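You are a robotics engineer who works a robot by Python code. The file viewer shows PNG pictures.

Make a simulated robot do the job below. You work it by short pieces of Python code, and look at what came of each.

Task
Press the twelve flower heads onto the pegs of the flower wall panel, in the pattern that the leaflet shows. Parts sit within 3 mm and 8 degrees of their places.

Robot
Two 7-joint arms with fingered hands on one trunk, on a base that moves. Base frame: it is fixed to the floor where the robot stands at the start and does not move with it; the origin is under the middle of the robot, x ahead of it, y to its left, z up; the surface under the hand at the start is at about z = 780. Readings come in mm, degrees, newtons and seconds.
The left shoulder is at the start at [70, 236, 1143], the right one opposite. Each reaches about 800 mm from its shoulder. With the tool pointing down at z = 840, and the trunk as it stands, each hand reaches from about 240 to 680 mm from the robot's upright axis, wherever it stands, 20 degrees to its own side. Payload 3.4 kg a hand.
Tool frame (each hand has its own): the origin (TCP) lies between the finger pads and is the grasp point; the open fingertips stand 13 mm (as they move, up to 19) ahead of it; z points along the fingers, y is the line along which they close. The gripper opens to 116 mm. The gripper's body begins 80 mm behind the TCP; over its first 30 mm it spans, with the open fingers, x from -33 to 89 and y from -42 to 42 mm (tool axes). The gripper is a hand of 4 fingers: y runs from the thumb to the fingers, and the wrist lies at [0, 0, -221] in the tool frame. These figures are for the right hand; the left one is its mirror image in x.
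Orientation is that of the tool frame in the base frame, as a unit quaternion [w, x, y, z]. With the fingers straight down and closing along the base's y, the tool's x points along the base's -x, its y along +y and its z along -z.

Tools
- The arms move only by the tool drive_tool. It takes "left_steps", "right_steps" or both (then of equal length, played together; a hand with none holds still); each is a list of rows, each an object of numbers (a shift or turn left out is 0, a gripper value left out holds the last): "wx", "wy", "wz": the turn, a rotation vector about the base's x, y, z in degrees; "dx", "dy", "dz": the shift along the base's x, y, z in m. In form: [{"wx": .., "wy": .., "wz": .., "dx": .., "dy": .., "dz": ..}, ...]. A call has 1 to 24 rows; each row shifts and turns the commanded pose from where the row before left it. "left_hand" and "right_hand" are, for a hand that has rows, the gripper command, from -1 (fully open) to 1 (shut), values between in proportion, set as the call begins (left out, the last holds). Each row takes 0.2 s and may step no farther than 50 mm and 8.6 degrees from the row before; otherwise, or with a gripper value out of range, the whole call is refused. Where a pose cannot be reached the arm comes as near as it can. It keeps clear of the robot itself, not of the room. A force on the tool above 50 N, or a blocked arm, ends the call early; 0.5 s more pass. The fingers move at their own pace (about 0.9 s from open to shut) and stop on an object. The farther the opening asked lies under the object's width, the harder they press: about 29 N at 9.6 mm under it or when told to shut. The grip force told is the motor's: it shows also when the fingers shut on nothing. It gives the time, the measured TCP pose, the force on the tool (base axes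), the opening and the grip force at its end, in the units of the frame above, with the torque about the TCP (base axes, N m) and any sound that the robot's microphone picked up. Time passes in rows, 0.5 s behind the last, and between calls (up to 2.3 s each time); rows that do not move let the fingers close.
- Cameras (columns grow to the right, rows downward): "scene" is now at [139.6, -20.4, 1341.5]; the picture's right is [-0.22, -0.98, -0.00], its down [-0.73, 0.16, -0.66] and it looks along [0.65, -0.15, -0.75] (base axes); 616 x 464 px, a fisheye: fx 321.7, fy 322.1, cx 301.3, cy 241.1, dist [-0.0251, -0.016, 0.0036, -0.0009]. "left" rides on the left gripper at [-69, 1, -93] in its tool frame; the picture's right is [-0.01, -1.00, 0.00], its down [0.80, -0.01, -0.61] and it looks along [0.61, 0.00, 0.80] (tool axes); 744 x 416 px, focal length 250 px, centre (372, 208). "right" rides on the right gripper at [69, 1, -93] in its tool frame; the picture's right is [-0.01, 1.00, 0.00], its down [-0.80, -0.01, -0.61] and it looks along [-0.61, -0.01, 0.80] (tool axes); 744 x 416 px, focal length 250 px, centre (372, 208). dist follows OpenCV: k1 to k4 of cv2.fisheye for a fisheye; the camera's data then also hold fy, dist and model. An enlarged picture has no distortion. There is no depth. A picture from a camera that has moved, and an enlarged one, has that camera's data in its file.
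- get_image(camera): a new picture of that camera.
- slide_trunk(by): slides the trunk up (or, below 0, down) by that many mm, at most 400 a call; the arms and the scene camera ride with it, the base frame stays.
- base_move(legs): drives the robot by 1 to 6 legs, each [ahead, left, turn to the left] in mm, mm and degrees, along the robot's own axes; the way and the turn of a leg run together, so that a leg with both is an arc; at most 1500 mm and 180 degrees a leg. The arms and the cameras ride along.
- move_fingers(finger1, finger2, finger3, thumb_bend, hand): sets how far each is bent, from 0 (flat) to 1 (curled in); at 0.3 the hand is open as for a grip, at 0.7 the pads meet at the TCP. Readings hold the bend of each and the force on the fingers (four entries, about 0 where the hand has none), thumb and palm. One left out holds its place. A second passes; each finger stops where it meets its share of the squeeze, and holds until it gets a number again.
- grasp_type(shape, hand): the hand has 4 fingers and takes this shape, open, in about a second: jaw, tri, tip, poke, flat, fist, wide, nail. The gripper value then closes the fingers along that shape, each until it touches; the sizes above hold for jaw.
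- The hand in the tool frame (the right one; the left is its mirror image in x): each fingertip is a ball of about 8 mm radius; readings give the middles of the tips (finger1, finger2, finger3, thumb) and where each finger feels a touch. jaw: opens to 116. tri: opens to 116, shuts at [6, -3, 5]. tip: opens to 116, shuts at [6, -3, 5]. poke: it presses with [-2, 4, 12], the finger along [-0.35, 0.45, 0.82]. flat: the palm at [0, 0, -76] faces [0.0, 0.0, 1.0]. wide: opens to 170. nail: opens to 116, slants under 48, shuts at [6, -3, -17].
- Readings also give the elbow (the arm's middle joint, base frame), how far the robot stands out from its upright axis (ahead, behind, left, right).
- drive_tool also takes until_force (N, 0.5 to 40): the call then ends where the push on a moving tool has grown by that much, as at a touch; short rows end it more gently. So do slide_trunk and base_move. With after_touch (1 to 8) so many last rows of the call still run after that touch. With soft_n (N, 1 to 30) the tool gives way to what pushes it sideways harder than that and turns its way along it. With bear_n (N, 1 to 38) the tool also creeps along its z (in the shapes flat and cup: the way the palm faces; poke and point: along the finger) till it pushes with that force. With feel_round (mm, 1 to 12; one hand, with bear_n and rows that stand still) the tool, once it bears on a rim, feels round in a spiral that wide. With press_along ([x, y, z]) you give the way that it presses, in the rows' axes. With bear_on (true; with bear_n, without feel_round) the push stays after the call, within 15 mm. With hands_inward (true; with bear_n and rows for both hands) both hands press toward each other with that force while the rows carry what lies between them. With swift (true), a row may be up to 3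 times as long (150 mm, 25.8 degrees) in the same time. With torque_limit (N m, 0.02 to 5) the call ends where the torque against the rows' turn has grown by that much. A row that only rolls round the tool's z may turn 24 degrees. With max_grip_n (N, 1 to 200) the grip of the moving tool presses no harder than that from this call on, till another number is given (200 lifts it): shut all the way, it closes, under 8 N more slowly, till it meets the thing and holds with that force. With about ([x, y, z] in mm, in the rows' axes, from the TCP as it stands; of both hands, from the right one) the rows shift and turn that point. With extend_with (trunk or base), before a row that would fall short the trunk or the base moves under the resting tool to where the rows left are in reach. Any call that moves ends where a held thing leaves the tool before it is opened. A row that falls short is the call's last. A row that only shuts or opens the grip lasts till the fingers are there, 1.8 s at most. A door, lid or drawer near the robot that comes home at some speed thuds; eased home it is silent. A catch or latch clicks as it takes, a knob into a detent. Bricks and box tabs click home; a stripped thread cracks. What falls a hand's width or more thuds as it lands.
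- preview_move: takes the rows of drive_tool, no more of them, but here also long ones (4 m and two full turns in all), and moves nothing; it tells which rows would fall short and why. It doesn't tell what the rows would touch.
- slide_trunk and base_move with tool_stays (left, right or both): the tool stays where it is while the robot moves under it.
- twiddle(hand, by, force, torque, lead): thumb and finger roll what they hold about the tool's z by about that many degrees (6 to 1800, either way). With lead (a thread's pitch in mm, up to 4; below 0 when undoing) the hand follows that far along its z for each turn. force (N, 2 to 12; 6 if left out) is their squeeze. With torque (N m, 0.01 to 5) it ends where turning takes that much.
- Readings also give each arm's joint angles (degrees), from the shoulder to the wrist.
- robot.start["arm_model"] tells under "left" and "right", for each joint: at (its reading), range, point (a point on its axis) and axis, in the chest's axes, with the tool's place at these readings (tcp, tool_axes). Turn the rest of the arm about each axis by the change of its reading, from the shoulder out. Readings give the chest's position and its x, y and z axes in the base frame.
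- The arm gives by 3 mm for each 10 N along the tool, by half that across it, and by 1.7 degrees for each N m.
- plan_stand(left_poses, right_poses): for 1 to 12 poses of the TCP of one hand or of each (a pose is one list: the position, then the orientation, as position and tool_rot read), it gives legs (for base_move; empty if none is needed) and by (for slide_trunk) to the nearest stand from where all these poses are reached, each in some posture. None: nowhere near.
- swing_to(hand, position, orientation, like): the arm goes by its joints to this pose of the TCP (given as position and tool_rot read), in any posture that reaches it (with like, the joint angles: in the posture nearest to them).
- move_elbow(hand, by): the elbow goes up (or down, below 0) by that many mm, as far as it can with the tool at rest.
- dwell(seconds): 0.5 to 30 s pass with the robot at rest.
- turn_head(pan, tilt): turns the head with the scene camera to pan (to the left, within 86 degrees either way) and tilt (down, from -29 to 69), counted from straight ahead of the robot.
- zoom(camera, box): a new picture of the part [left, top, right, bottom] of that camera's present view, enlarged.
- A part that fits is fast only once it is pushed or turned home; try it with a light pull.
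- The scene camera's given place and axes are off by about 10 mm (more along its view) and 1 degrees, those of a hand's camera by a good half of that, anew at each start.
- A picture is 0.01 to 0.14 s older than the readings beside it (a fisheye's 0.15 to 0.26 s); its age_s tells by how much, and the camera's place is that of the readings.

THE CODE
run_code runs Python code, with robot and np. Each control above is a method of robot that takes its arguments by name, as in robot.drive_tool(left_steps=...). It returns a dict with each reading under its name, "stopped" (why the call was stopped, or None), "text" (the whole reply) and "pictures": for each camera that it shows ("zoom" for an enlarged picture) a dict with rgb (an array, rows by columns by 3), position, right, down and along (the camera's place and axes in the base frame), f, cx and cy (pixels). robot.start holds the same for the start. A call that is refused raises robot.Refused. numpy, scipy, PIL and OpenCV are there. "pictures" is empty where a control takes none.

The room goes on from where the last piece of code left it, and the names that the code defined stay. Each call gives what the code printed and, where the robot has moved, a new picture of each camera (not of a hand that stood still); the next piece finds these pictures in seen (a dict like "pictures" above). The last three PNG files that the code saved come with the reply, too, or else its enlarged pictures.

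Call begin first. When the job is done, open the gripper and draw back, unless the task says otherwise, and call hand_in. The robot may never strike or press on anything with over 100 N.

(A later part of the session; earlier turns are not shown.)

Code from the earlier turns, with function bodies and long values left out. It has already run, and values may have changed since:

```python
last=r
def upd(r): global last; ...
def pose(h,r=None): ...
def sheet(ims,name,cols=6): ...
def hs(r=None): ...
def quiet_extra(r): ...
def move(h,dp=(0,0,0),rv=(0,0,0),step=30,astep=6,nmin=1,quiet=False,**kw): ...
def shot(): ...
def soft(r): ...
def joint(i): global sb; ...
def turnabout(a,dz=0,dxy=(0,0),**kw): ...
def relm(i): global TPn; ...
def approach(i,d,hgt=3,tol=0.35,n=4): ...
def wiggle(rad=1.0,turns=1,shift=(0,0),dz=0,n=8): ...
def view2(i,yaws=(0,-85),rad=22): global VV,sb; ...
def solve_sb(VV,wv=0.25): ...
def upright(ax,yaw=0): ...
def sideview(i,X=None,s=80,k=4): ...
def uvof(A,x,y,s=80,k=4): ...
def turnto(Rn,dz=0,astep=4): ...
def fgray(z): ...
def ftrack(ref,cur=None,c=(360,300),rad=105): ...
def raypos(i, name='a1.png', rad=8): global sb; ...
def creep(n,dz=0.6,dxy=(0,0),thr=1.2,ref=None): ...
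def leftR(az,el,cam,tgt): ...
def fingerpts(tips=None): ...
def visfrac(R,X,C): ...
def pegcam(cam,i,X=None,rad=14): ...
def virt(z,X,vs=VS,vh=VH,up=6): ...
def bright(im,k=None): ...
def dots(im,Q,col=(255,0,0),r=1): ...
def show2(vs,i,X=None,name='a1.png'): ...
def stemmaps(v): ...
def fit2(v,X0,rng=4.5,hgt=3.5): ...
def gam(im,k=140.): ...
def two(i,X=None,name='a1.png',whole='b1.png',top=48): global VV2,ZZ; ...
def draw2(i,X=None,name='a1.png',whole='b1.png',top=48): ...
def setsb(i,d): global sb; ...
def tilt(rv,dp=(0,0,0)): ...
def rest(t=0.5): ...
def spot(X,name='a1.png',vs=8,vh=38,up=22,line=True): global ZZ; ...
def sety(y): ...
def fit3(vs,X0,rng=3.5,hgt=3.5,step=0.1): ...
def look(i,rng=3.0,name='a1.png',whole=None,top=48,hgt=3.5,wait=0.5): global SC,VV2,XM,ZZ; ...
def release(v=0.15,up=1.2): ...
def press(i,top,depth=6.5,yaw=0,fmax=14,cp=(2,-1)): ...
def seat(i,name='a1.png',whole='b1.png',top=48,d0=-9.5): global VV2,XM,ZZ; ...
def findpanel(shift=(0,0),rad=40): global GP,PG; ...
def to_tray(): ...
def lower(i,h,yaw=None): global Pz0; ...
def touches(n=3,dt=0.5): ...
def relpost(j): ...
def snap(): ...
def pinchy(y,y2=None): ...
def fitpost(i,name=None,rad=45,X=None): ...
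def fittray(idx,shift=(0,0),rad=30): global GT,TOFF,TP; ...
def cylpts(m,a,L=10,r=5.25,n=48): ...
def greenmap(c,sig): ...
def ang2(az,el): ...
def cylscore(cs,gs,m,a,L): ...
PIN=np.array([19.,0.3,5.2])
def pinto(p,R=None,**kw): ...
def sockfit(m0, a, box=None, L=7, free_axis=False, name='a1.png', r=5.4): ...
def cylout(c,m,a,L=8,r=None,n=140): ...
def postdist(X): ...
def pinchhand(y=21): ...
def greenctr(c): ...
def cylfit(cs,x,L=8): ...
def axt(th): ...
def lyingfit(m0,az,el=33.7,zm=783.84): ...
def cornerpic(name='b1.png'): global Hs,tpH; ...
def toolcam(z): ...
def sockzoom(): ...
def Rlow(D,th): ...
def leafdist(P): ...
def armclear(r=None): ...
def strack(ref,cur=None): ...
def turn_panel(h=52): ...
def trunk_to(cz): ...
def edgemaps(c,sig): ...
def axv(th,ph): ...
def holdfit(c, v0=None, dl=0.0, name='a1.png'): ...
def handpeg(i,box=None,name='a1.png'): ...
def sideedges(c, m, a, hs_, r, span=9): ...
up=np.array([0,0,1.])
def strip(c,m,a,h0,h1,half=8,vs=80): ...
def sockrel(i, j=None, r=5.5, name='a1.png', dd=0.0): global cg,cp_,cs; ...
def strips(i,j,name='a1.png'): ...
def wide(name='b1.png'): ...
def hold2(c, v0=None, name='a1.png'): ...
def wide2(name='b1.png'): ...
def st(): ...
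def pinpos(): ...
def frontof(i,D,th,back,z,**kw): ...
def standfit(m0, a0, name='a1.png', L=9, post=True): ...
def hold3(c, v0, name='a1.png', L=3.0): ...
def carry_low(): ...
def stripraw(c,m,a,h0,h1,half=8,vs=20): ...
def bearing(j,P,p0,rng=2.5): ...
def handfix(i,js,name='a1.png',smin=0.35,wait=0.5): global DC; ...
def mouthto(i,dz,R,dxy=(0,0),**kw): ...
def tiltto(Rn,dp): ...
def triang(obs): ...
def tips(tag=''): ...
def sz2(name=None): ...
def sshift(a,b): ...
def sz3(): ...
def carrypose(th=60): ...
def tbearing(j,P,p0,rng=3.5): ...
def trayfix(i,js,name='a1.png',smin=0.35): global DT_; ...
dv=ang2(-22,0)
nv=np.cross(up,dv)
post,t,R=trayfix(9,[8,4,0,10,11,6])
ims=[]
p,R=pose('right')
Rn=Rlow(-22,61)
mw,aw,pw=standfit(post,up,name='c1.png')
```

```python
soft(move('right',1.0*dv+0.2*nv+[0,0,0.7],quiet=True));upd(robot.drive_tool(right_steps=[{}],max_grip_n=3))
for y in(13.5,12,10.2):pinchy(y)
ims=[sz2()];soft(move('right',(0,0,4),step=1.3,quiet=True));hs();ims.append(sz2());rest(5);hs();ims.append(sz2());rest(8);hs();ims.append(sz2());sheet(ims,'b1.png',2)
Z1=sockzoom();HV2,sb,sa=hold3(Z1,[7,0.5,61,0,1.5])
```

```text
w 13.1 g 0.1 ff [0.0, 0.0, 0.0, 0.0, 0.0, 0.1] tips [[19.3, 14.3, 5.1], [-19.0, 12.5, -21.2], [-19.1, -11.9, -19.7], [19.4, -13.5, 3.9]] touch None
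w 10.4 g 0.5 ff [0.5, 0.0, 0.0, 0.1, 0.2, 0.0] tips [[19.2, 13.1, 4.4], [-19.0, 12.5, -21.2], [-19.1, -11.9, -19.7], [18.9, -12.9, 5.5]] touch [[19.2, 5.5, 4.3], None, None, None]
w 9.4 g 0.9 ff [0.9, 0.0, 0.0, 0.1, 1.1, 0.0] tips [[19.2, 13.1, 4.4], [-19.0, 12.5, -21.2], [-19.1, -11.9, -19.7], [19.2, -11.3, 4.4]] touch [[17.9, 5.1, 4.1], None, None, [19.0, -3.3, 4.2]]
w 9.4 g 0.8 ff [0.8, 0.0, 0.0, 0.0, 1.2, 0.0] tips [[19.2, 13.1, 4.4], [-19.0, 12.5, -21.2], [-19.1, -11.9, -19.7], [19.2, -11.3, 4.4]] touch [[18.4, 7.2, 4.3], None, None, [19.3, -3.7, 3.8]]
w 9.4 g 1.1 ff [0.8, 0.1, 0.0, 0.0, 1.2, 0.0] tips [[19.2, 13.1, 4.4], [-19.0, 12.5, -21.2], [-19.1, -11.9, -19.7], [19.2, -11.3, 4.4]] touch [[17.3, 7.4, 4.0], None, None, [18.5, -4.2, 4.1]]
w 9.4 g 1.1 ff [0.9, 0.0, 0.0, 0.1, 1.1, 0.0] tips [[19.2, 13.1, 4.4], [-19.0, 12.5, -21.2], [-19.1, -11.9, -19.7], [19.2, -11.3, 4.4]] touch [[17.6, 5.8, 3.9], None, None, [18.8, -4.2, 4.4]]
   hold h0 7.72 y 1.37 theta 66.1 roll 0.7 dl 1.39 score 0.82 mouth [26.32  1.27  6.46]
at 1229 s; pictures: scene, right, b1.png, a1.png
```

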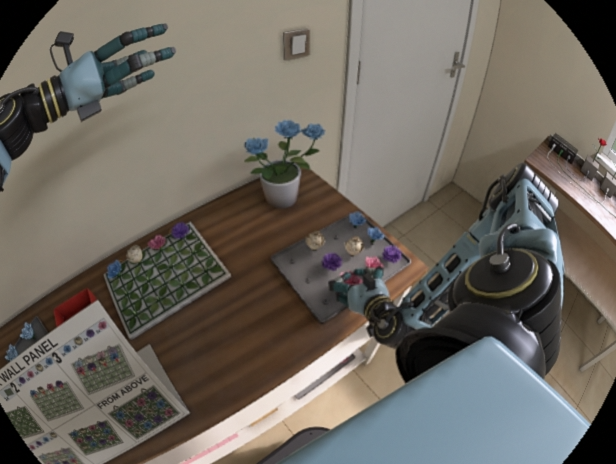

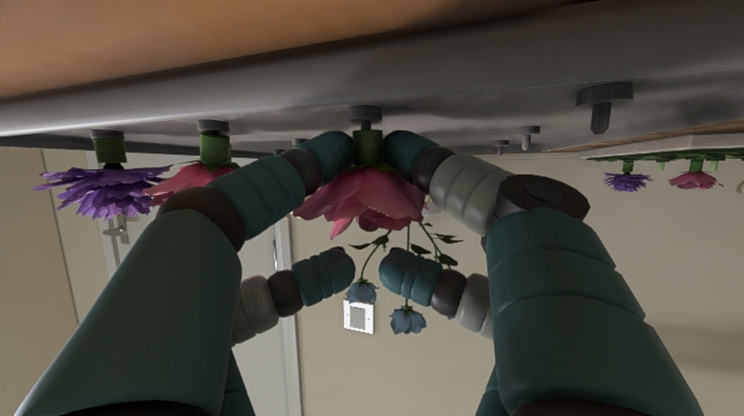

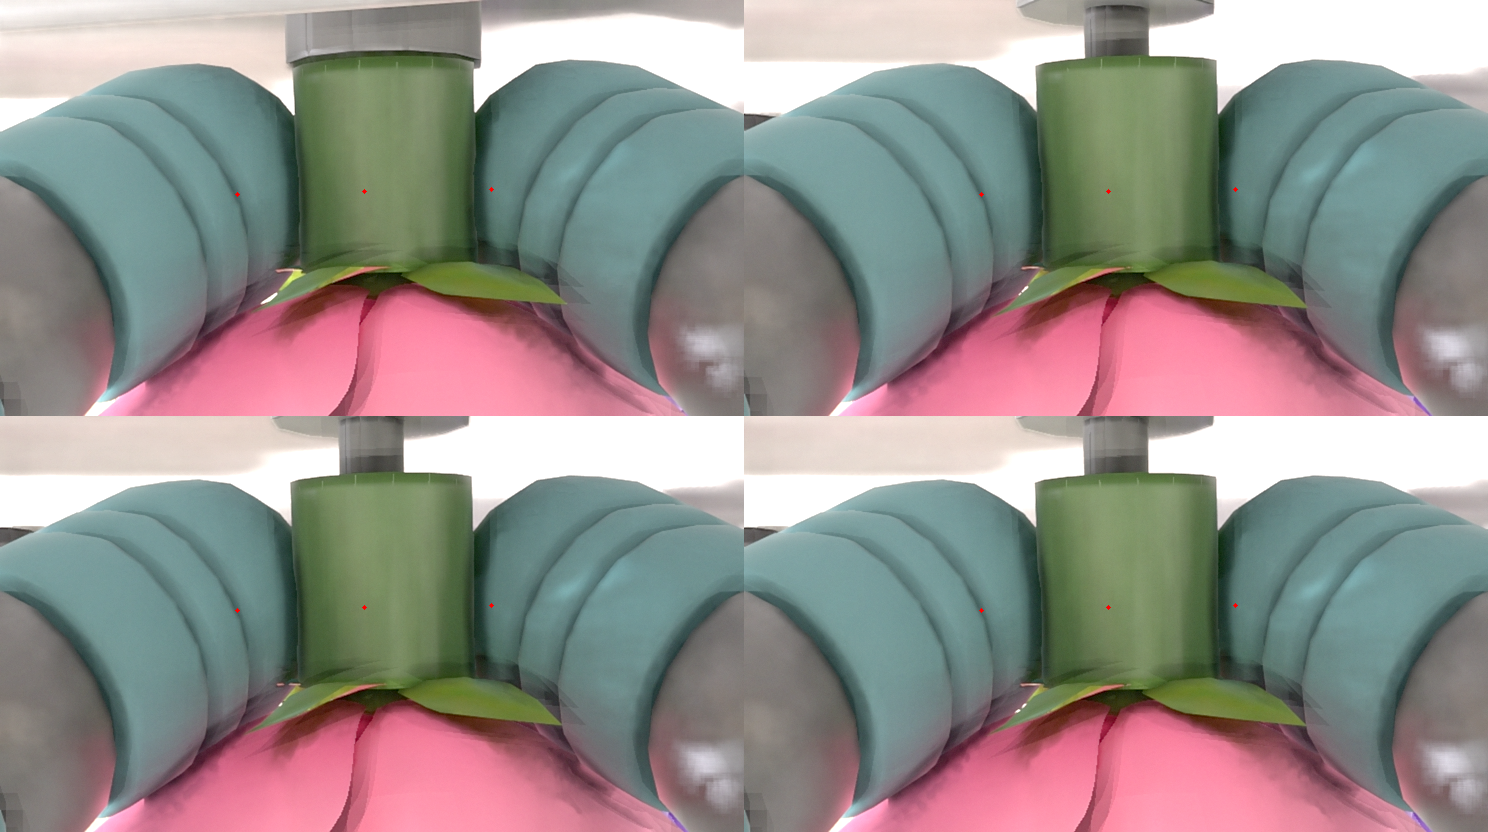

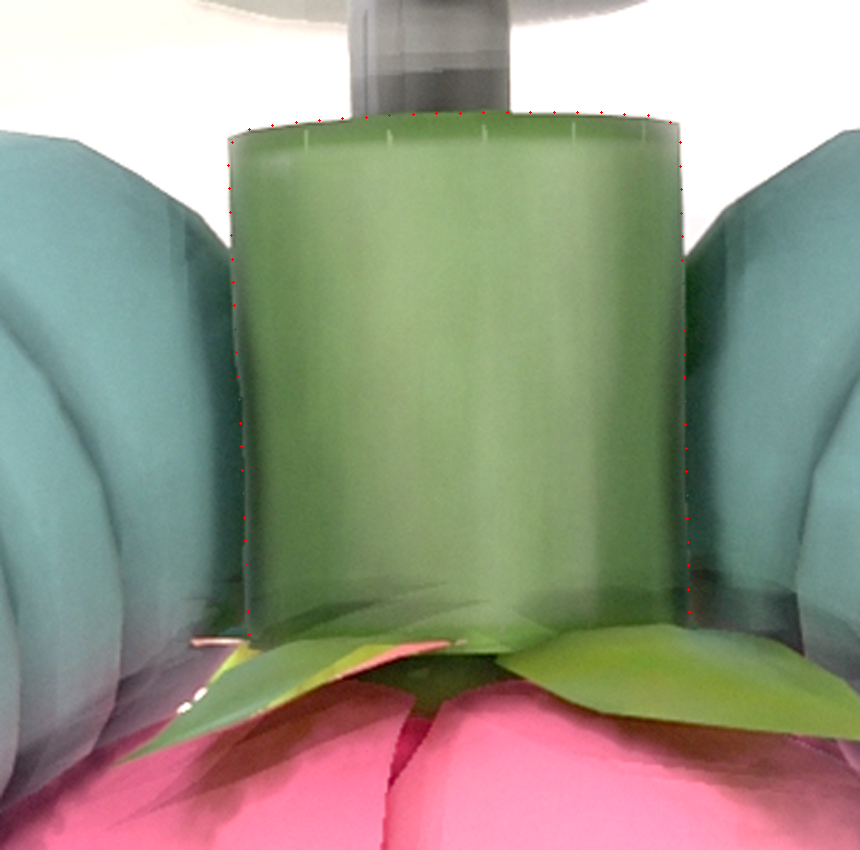

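```python
def hv(name='a1.png'):
    global Z1,HV2,sb,sa
    Z1=sockzoom();HV2,sb,sa=hold3(Z1,HV2,name=name)
upd(robot.drive_tool(right_steps=[{}],max_grip_n=9));pinchy(9.8);hv();ims=[sz2()]
for t_ in(1,2,4):
    rest(t_);hs();hv();ims.append(sz2())
sheet(ims,'b1.png',2)
```

```text
w 7.7 g 2.3 ff [2.5, 0.0, 0.0, 0.1, 2.5, 0.1] tips [[18.3, 12.0, 4.7], [-19.0, 12.5, -21.2], [-19.1, -11.9, -19.7], [18.9, -11.4, 5.5]] touch [[18.3, 6.3, 3.4], None, None, [19.1, -5.3, 2.9]]
   hold h0 7.66 y 0.74 theta 72.1 roll -0.2 dl 1.65 score 0.79 mouth [26.5   0.77  5.38]
w 7.7 g 2.3 ff [2.4, 0.1, 0.0, 0.0, 2.5, 0.1] tips [[18.3, 12.0, 4.7], [-19.0, 12.5, -21.2], [-19.1, -11.9, -19.7], [18.9, -11.4, 5.5]] touch [[19.4, 6.1, 4.0], None, None, [19.6, -4.9, 2.6]]
   hold h0 7.69 y 0.90 theta 73.4 roll 0.3 dl 2.03 score 0.78 mouth [26.65  0.86  4.84]
w 7.7 g 2.9 ff [2.4, 0.0, 0.0, 0.0, 2.4, 0.1] tips [[18.3, 12.0, 4.7], [-19.0, 12.5, -21.2], [-19.1, -11.9, -19.7], [18.9, -11.4, 5.5]] touch [[19.3, 6.2, 4.1], None, None, [19.4, -4.5, 2.9]]
   hold h0 7.70 y 0.90 theta 73.5 roll 0.3 dl 2.04 score 0.78 mouth [26.66  0.86  4.83]
w 7.7 g 1.9 ff [2.4, 0.0, 0.1, 0.1, 2.3, 0.0] tips [[18.3, 12.0, 4.7], [-19.0, 12.5, -21.2], [-19.1, -11.9, -19.7], [18.9, -11.4, 5.5]] touch [[19.3, 5.4, 3.7], None, None, [19.9, -4.6, 2.7]]
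   hold h0 7.70 y 0.90 theta 73.5 roll 0.3 dl 2.04 score 0.78 mouth [26.66  0.86  4.83]
at 1238 s; pictures: scene, a1.png, b1.png
```

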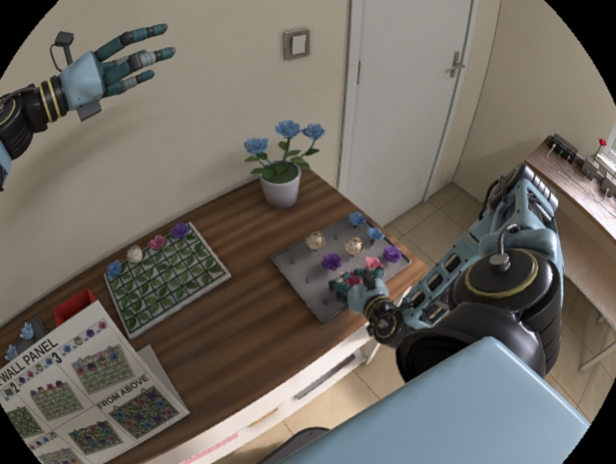

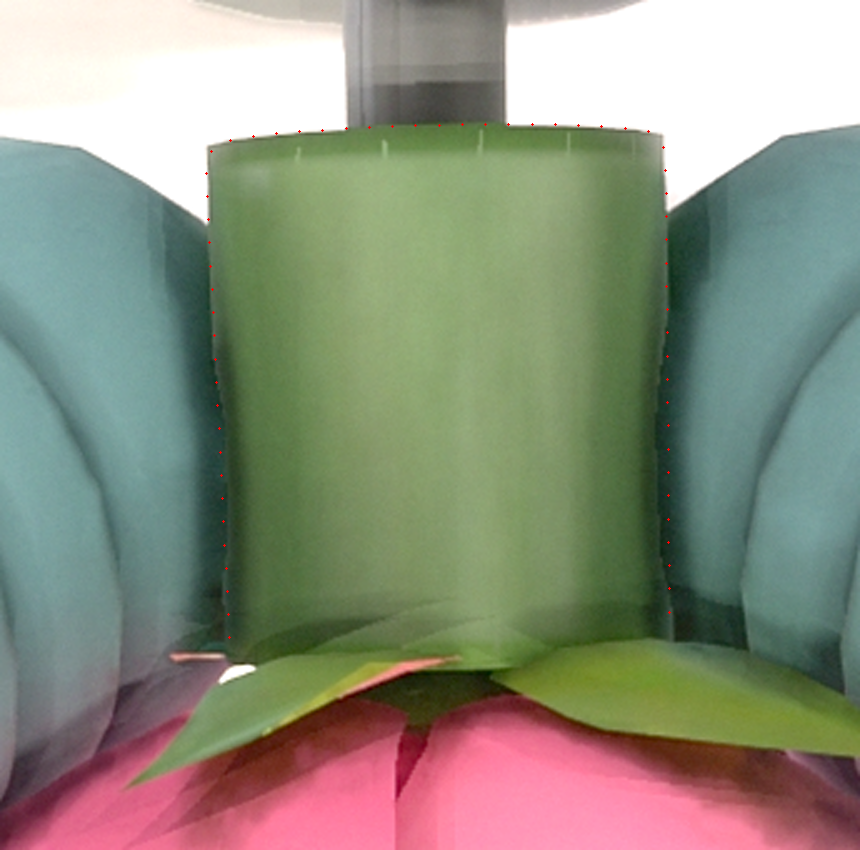

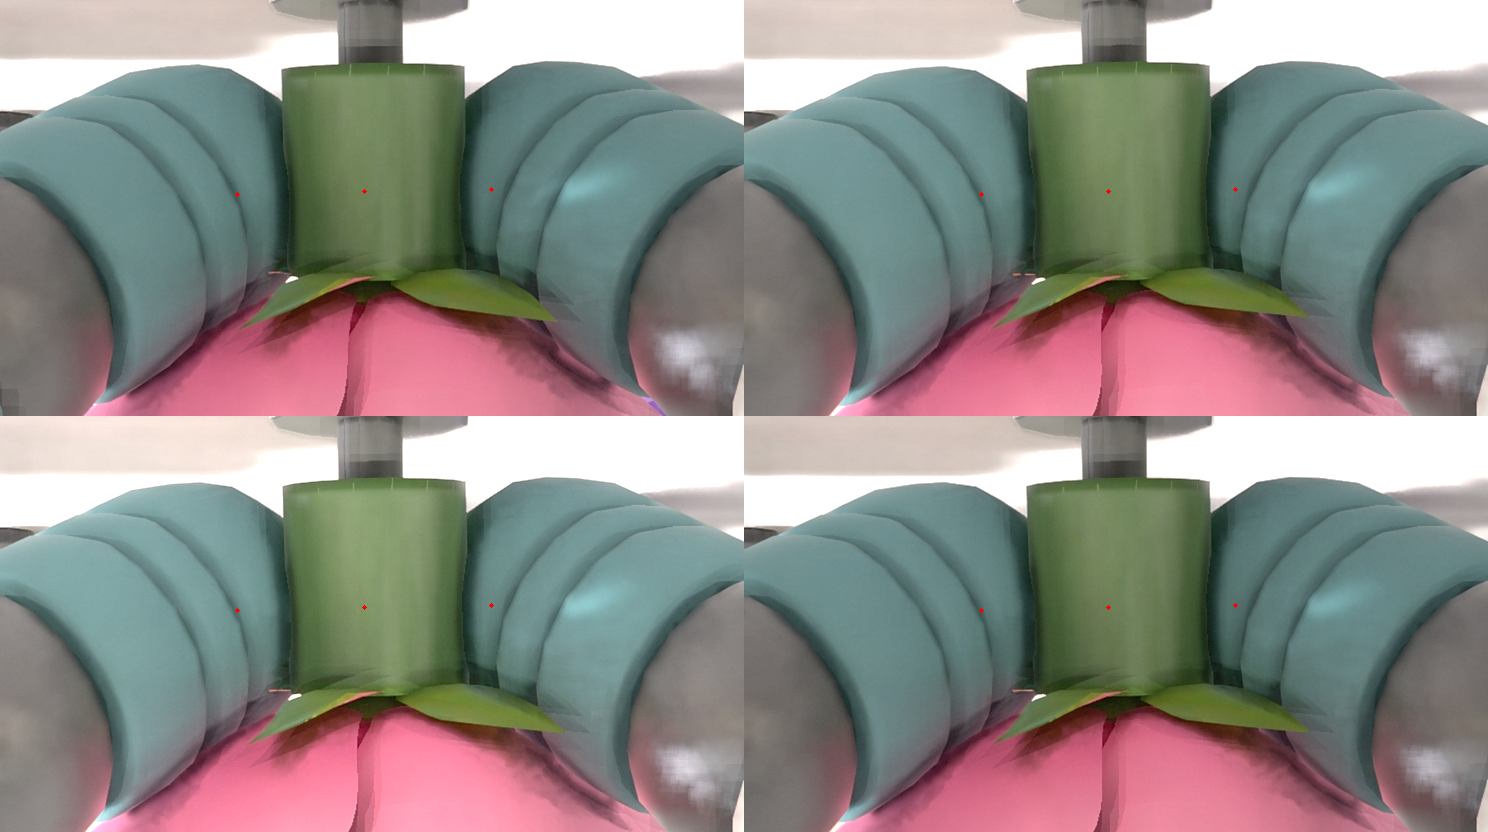

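```python
HV2[2]=66
def hq(name='a1.png'):
    hs();hv(name)
    if HV2[2]>70: HV2[2]=139.5-HV2[2];print('   (mirror theta %.1f)'%HV2[2])
soft(move('right',(0,0,10),step=2,quiet=True));hq();ims=[sz2()]
soft(move('right',(0,0,50),step=8,quiet=True));hq();ims.append(sz2())
q=pinpos();soft(pinto([q[0],q[1],905],step=10,quiet=True));hq();ims.append(sz2())
if HV2[4]>3:upd(robot.drive_tool(right_steps=[{}],max_grip_n=5))
carrypose(60);hq();ims.append(sz2());sheet(ims,'b1.png',2)
```

```text
w 7.6 g 1.9 ff [2.3, 0.0, 0.1, 0.1, 2.1, 0.0] tips [[18.3, 12.0, 4.7], [-19.0, 12.5, -21.2], [-19.1, -11.9, -19.7], [18.9, -11.4, 5.5]] touch [[19.2, 6.1, 2.9], None, None, [20.9, -5.5, 1.6]]
   hold h0 7.60 y 0.99 theta 71.4 roll 0.0 dl 2.43 score 0.82 mouth [26.67  0.98  4.72]
   (mirror theta 68.1)
w 7.4 g 2.6 ff [2.2, 0.0, 0.0, 0.1, 2.0, 0.0] tips [[18.3, 12.0, 4.7], [-19.0, 12.5, -21.2], [-19.1, -11.9, -19.7], [18.9, -11.4, 5.5]] touch [[19.1, 6.1, 2.7], None, None, [20.2, -5.0, 2.3]]
   hold h0 7.63 y 1.02 theta 71.8 roll 0.0 dl 2.53 score 0.78 mouth [26.74  1.02  4.58]
   (mirror theta 67.7)
w 7.1 g 1.7 ff [1.7, 0.0, 0.1, 0.1, 1.7, 0.0] tips [[18.8, 10.7, 4.8], [-19.0, 12.5, -21.2], [-19.1, -11.9, -19.7], [19.2, -11.1, 4.1]] touch [[19.9, 4.9, 3.5], None, None, [18.3, -4.2, 2.6]]
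   hold h0 7.64 y 0.76 theta 71.4 roll 0.3 dl 4.07 score 0.83 mouth [27.24  0.71  3.17]
   (mirror theta 68.1)
['stopped in row 6 (right hand): the held thing left the tool; the commanded pose is now the measured one']
right pos [ 436.9 -286.7  923.1] rot [-12.94 -59.51 -22.26] F [0.0, -0.3, 0.2] w 7.1 g 0.2 stop stopped in row 6 (right hand): the held thing left the tool; the commanded pose is now the measured one
w 7.1 g 0.2 ff [0.5, 0.1, 0.0, 0.1, 0.2, 0.0] tips [[18.8, 10.7, 4.8], [-19.0, 12.5, -21.2], [-19.1, -11.9, -19.7], [18.9, -11.1, 4.8]] touch [[18.9, 3.9, 2.0], None, None, [18.9, -5.1, 2.1]]
   elbow [ 114.4 -343.5 1265.9] wrist [ 262. -207. 1032.] forearm-leaflet 509 joints [52.6, 110.5, -115.7, 140.2, -36.3, -59.0, 38.0]
w 7.1 g 0.2 ff [0.5, 0.1, 0.0, 0.1, 0.2, 0.0] tips [[18.8, 10.7, 4.8], [-19.0, 12.5, -21.2], [-19.1, -11.9, -19.7], [18.9, -11.1, 4.8]] touch [[18.9, 3.9, 2.0], None, None, [18.9, -5.1, 2.1]]
   hold h0 7.25 y 0.07 theta 69.5 roll 0.1 dl 6.41 score 0.82 mouth [27.74  0.06  1.13]
at 1245 s; pictures: scene, right, a1.png, b1.png
```

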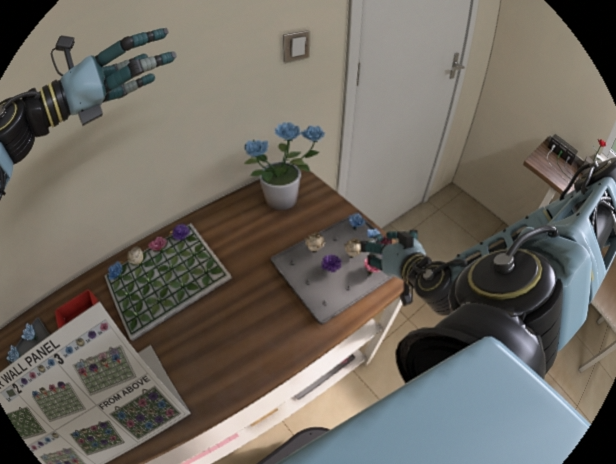

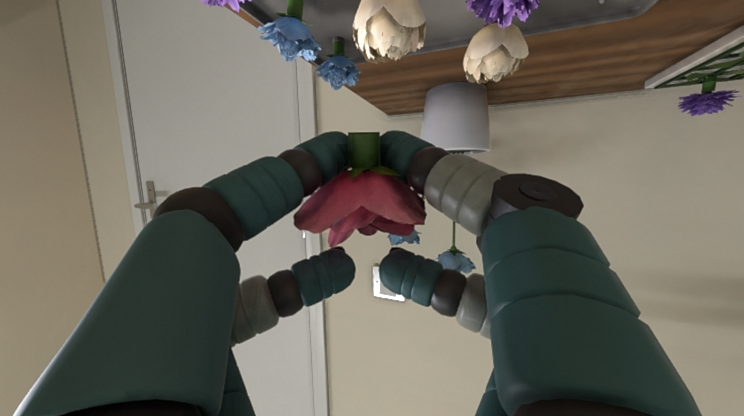

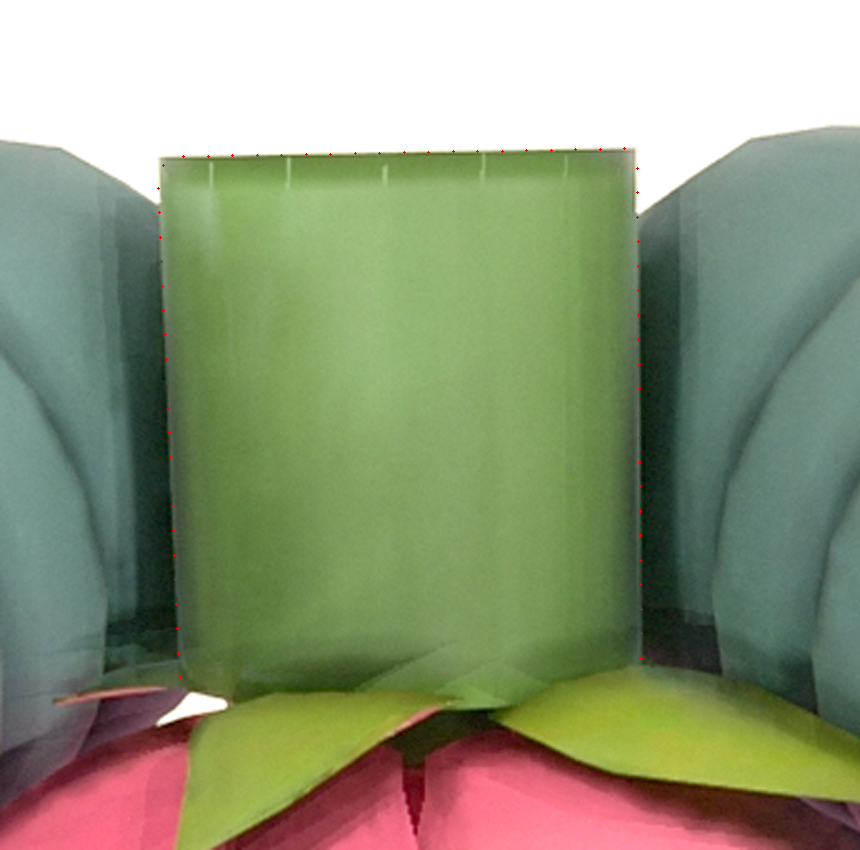

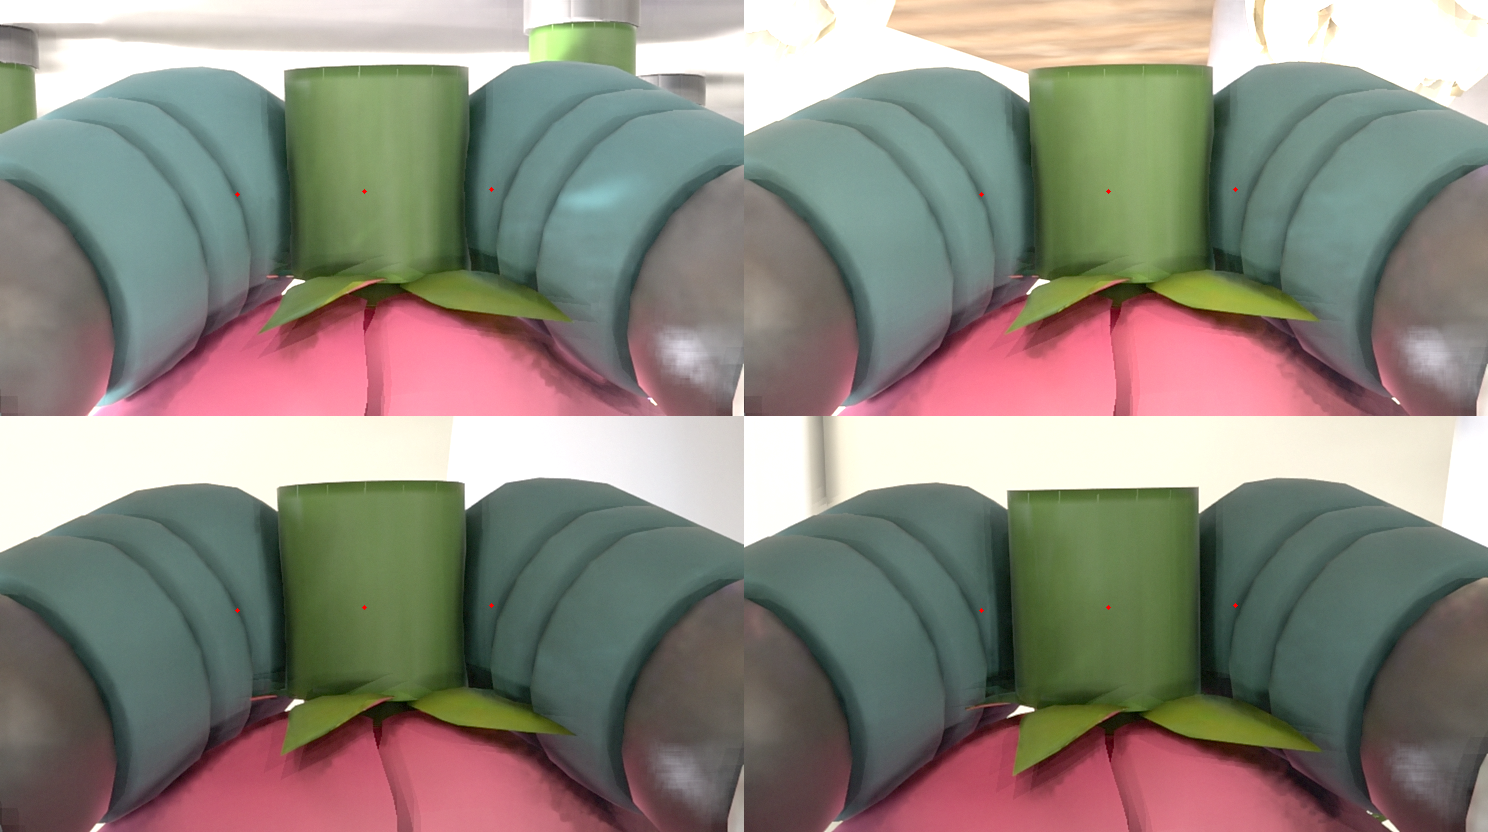

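```python
def slowmove(dp,rv=(0,0,0),vmax=4.0,amax=1.2,**kw):
    dp=np.array(dp,float);rv=np.array(rv,float);n=max(2,int(np.ceil(max(np.linalg.norm(dp)/vmax,np.linalg.norm(rv)/amax)*1.6)))
    k=int(np.ceil(n/24));m=max(2,int(np.ceil(n/k)));w=np.sin(np.pi*(np.arange(m)+.5)/m);w/=w.sum()*k
    for c in range(k):
        rows=[dict(dx=float(dp[0]*f/1000),dy=float(dp[1]*f/1000),dz=float(dp[2]*f/1000),wx=float(rv[0]*f),wy=float(rv[1]*f),wz=float(rv[2]*f)) for f in w]
        r=upd(robot.drive_tool(right_steps=rows,**kw));e=quiet_extra(r)
        if e:print(e)
        if r['stopped']:return soft(r)
    return r
def slowto(P,R=None,pt=None,**kw):
    pt=PIN if pt is None else pt
    for k in range(3):
        p,R0=pose('right');R=R or R0;r=slowmove(np.array(P)-R.apply(pt)-p,(R*R0.inv()).as_rotvec(degrees=True),**kw)
        if not r['stopped']:return r
        hs()
    return r
R9=Rlow(-22,63)
slowto(post+[0,0,85],R9,pt=sb);hq();armclear()
slowto(post+[0,0,18],R9,pt=sb);hq();armclear();rest()
post,t,R=trayfix(9,[8,4,0,10,11,6],name='b1.png');e=post+[0,0,8.2]-(t+R.apply(sb));print(e,e@dv,e@nv)
```

```text
['stopped in row 6 (right hand): the held thing left the tool; the commanded pose is now the measured one']
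w 7.6 g 0.0 ff [0.0, 0.0, 0.0, 0.0, 0.0, 0.0] tips [[18.9, 12.6, 5.0], [-19.0, 12.5, -21.2], [-19.1, -11.9, -19.7], [18.9, -11.1, 4.8]] touch None
w 7.6 g 0.1 ff [0.1, 0.0, 0.1, 0.0, 0.1, 0.0] tips [[18.8, 11.5, 4.7], [-19.0, 12.5, -21.2], [-19.1, -11.9, -19.7], [18.9, -11.1, 4.8]] touch None
   hold h0 9.31 y 1.22 theta 74.9 roll -3.1 dl -7.36 score 0.74 mouth [25.76  1.72 14.13]
   (mirror theta 64.6)
   elbow [ 178.6 -349.9 1216.6] wrist [ 277. -159.  999.] forearm-leaflet 452 joints [51.9, 93.9, -118.1, 137.1, -36.6, -72.7, 37.2]
w 7.6 g 0.0 ff [0.0, 0.0, 0.0, 0.0, 0.0, 0.1] tips [[18.8, 11.5, 4.7], [-19.0, 12.5, -21.2], [-19.1, -11.9, -19.7], [18.9, -11.1, 4.8]] touch None
   hold h0 9.25 y 1.23 theta 75.0 roll -3.1 dl -8.38 score 0.67 mouth [25.45  1.73 15.09]
   (mirror theta 64.5)
   elbow [ 218.2 -338.6 1175.4] wrist [ 261. -158.  936.] forearm-leaflet 441 joints [45.7, 81.5, -121.1, 125.1, -41.4, -78.6, 47.0]
   bearings [(9, -0.44, 0.87), (8, -0.64, 0.66), (4, -0.7, 0.45), (0, -0.84, 0.68), (10, -0.1, 0.68), (11, 0.3, 0.72), (6, -0.24, 0.77)] res [ 0.03 -0.09  0.01  0.18  0.05 -0.16 -0.  ] e [-0.46  0.61  0.01]
   post in FK [ 448.14 -229.88  787.5 ] dist 103.44
[  0.5    0.69 -10.82] 0.20888948101312738 0.8254338376122338
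at 1257 s; pictures: scene, right, a1.png, b1.png
```

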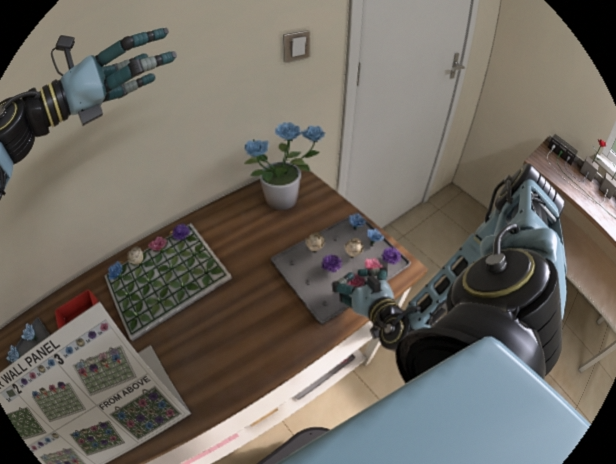

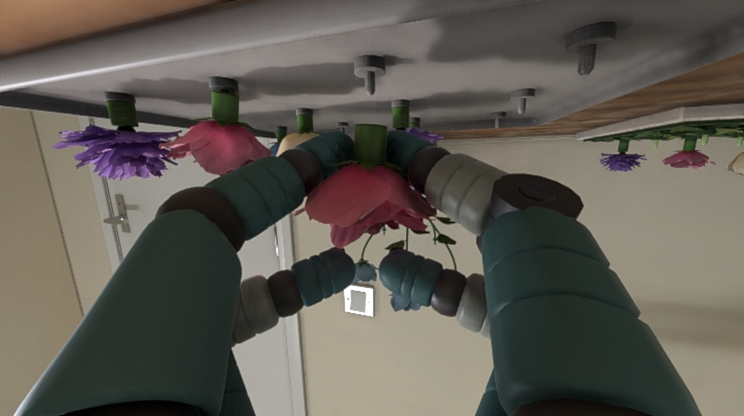

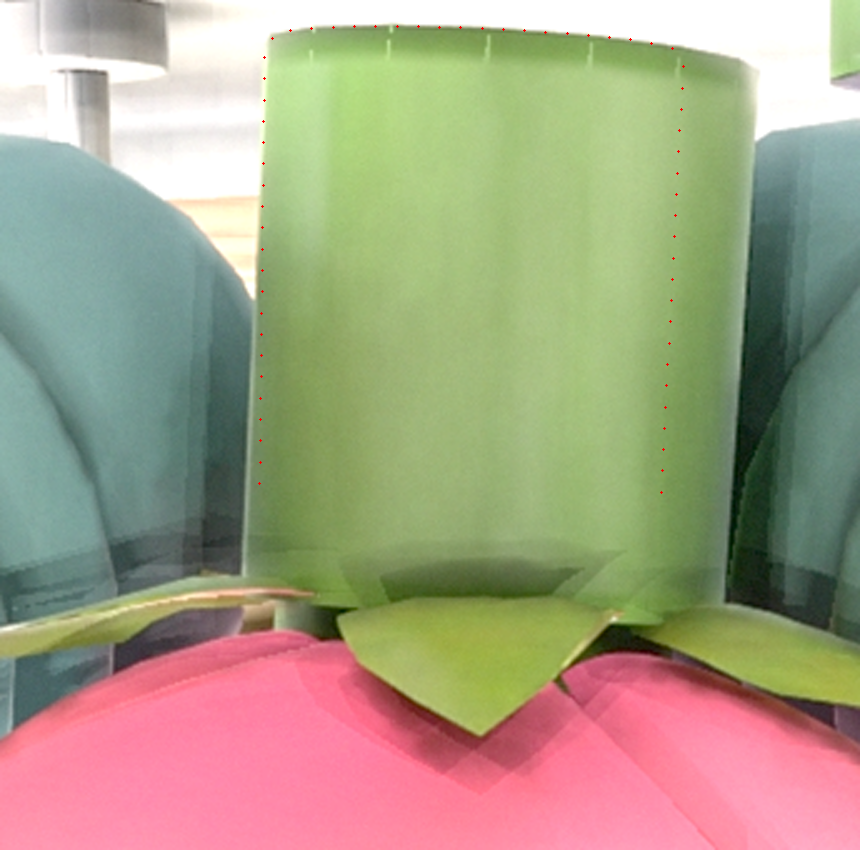

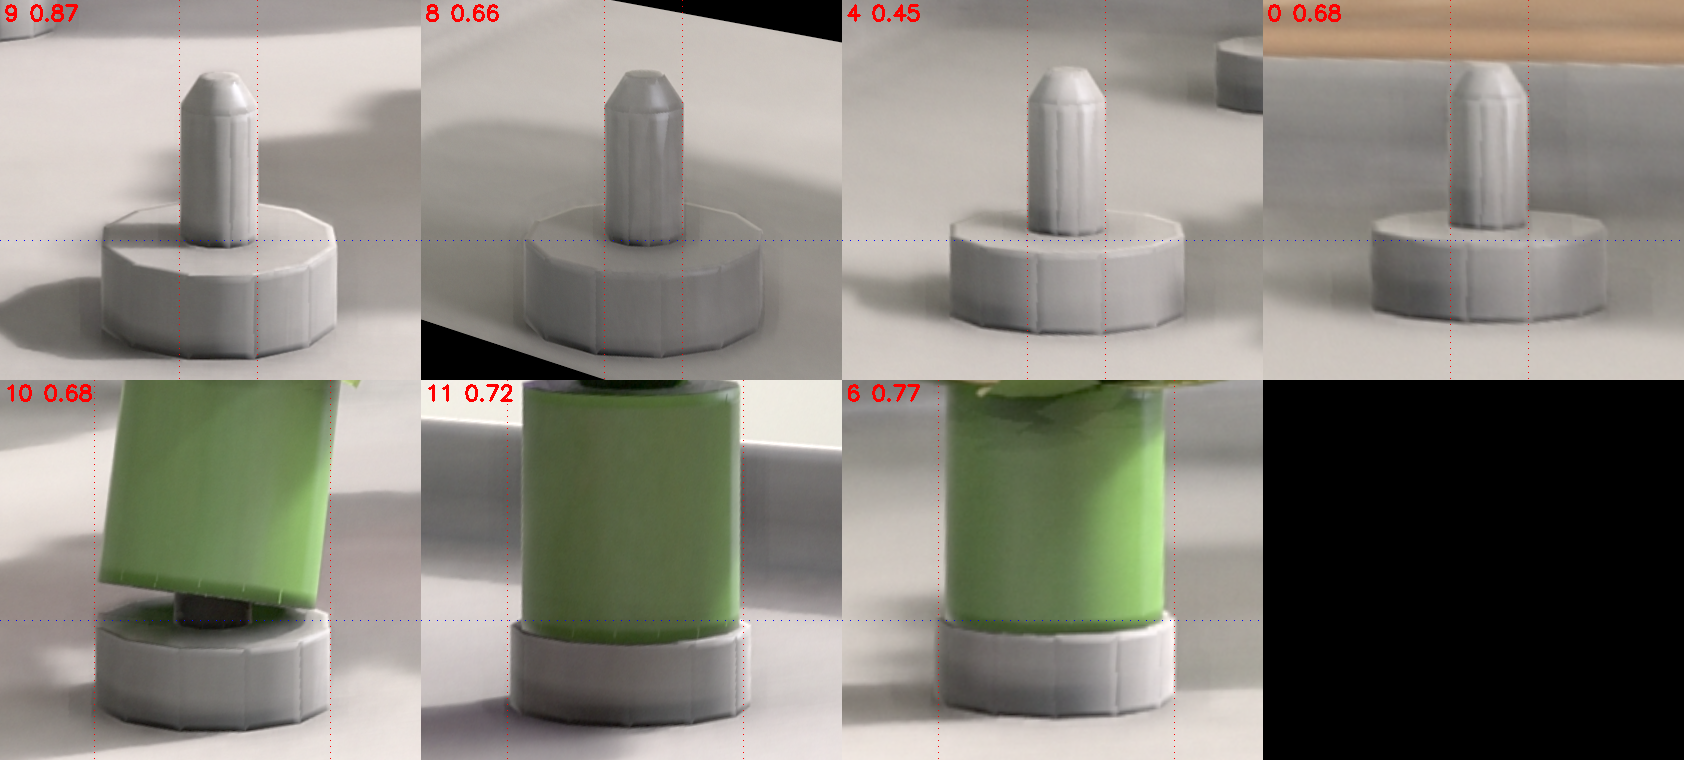

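```python
HV2=np.array([9.5,2.3,65,-3,10.]);hv();X=t+R.apply(sb);e=post+[0,0,8.2]-X;print(e,e@dv,e@nv)
slowmove(e+[0,0,3.0],vmax=2);rest();hv();post,t,R=trayfix(9,[8,4,0,10,11,6],name='b1.png');e=post+[0,0,8.2]-(t+R.apply(sb));print(e,e@dv,e@nv);wide('c1.png')
```

```text
hold h0 8.89 y 2.08 theta 66.1 roll -4.4 dl 8.51 score 0.72 mouth [30.25  2.76  0.42]
[ 14.3   -5.92 -13.1 ] 15.475692684994534 -0.13712733847783926
   hold h0 8.85 y 2.11 theta 65.9 roll -4.4 dl 8.63 score 0.75 mouth [30.28  2.78  0.32]
   bearings [(9, 1.0, 0.78), (8, 1.0, 0.69), (4, 1.06, 0.5), (0, 1.0, 0.61), (10, 0.64, 0.6), (11, 0.76, 0.74), (6, 1.04, 0.68)] res [-0.01 -0.06  0.02  0.16  0.11 -0.15 -0.06] e [-0.08 -0.95 -0.1 ]
   post in FK [ 448.26 -228.84  787.5 ] dist 87.92
[-0.02 -0.23 -3.8 ] 0.07056596364538012 -0.22467156203334387
at 1261 s; pictures: scene, right, a1.png, b1.png, c1.png
```

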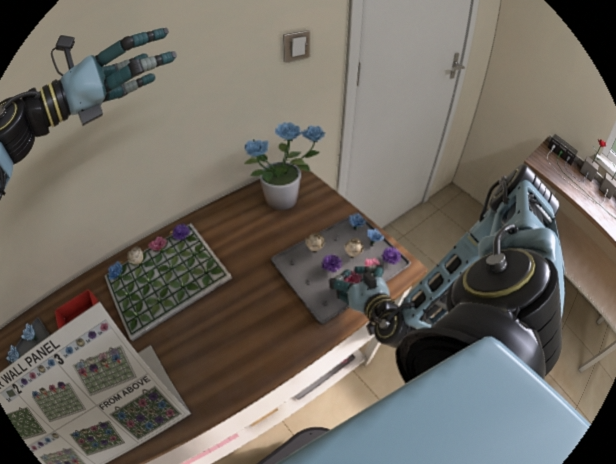

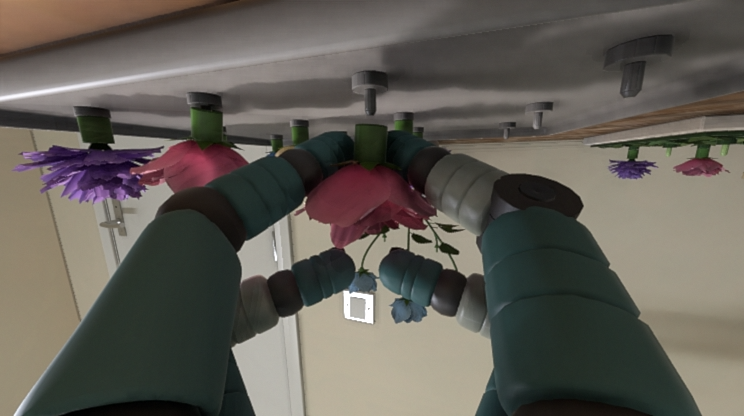

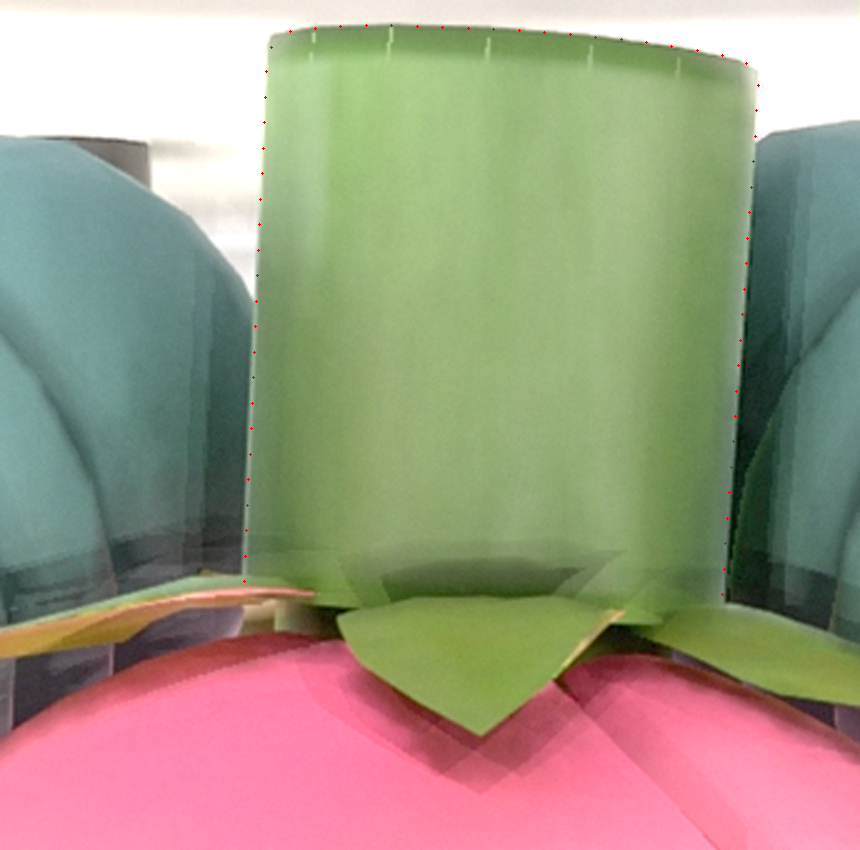

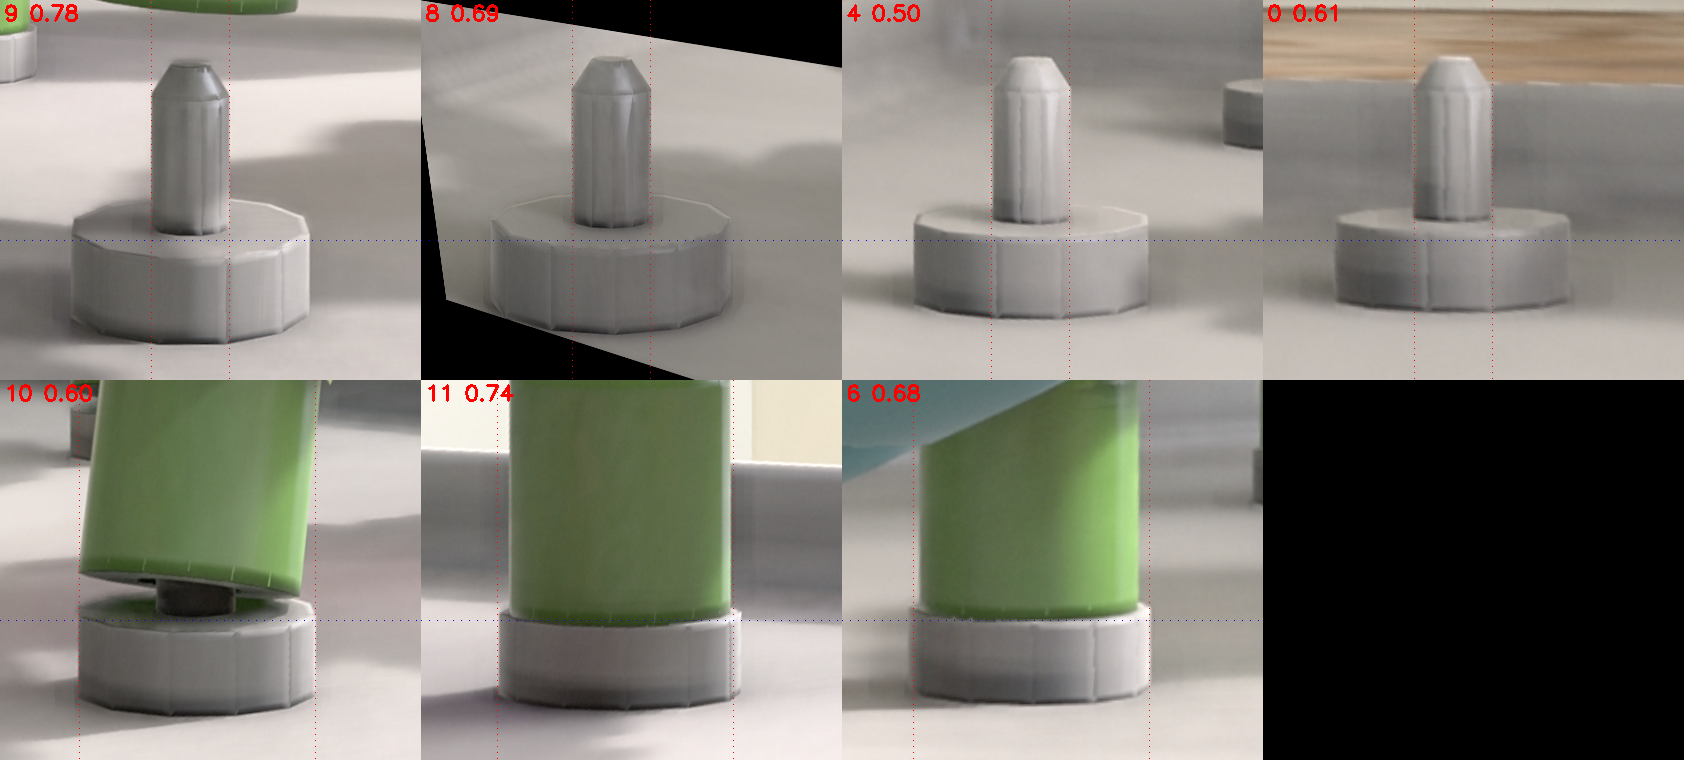

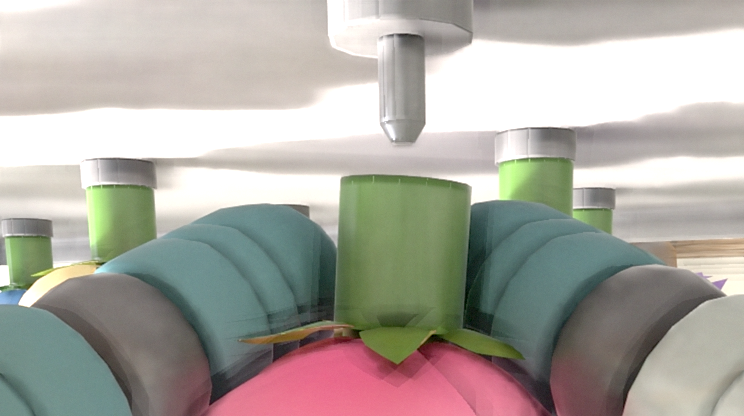

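```python
ims=[];slowmove([e[0],e[1],-5.5],vmax=1);ims.append(wide2(None));slowmove([0,0,-6.0],vmax=1);ims.append(wide2(None));hs();print(last['right_force']);sheet(ims,'a1.png',2)
```

```text
w 7.9 g 0.0 ff [0.0, 0.0, 0.0, 0.1, 0.0, 0.0] tips [[18.8, 11.5, 4.7], [-19.0, 12.5, -21.2], [-19.1, -11.9, -19.7], [18.9, -11.1, 4.8]] touch None
[0.0, -0.1, -0.1]
at 1265 s; pictures: scene, right, a1.png
```

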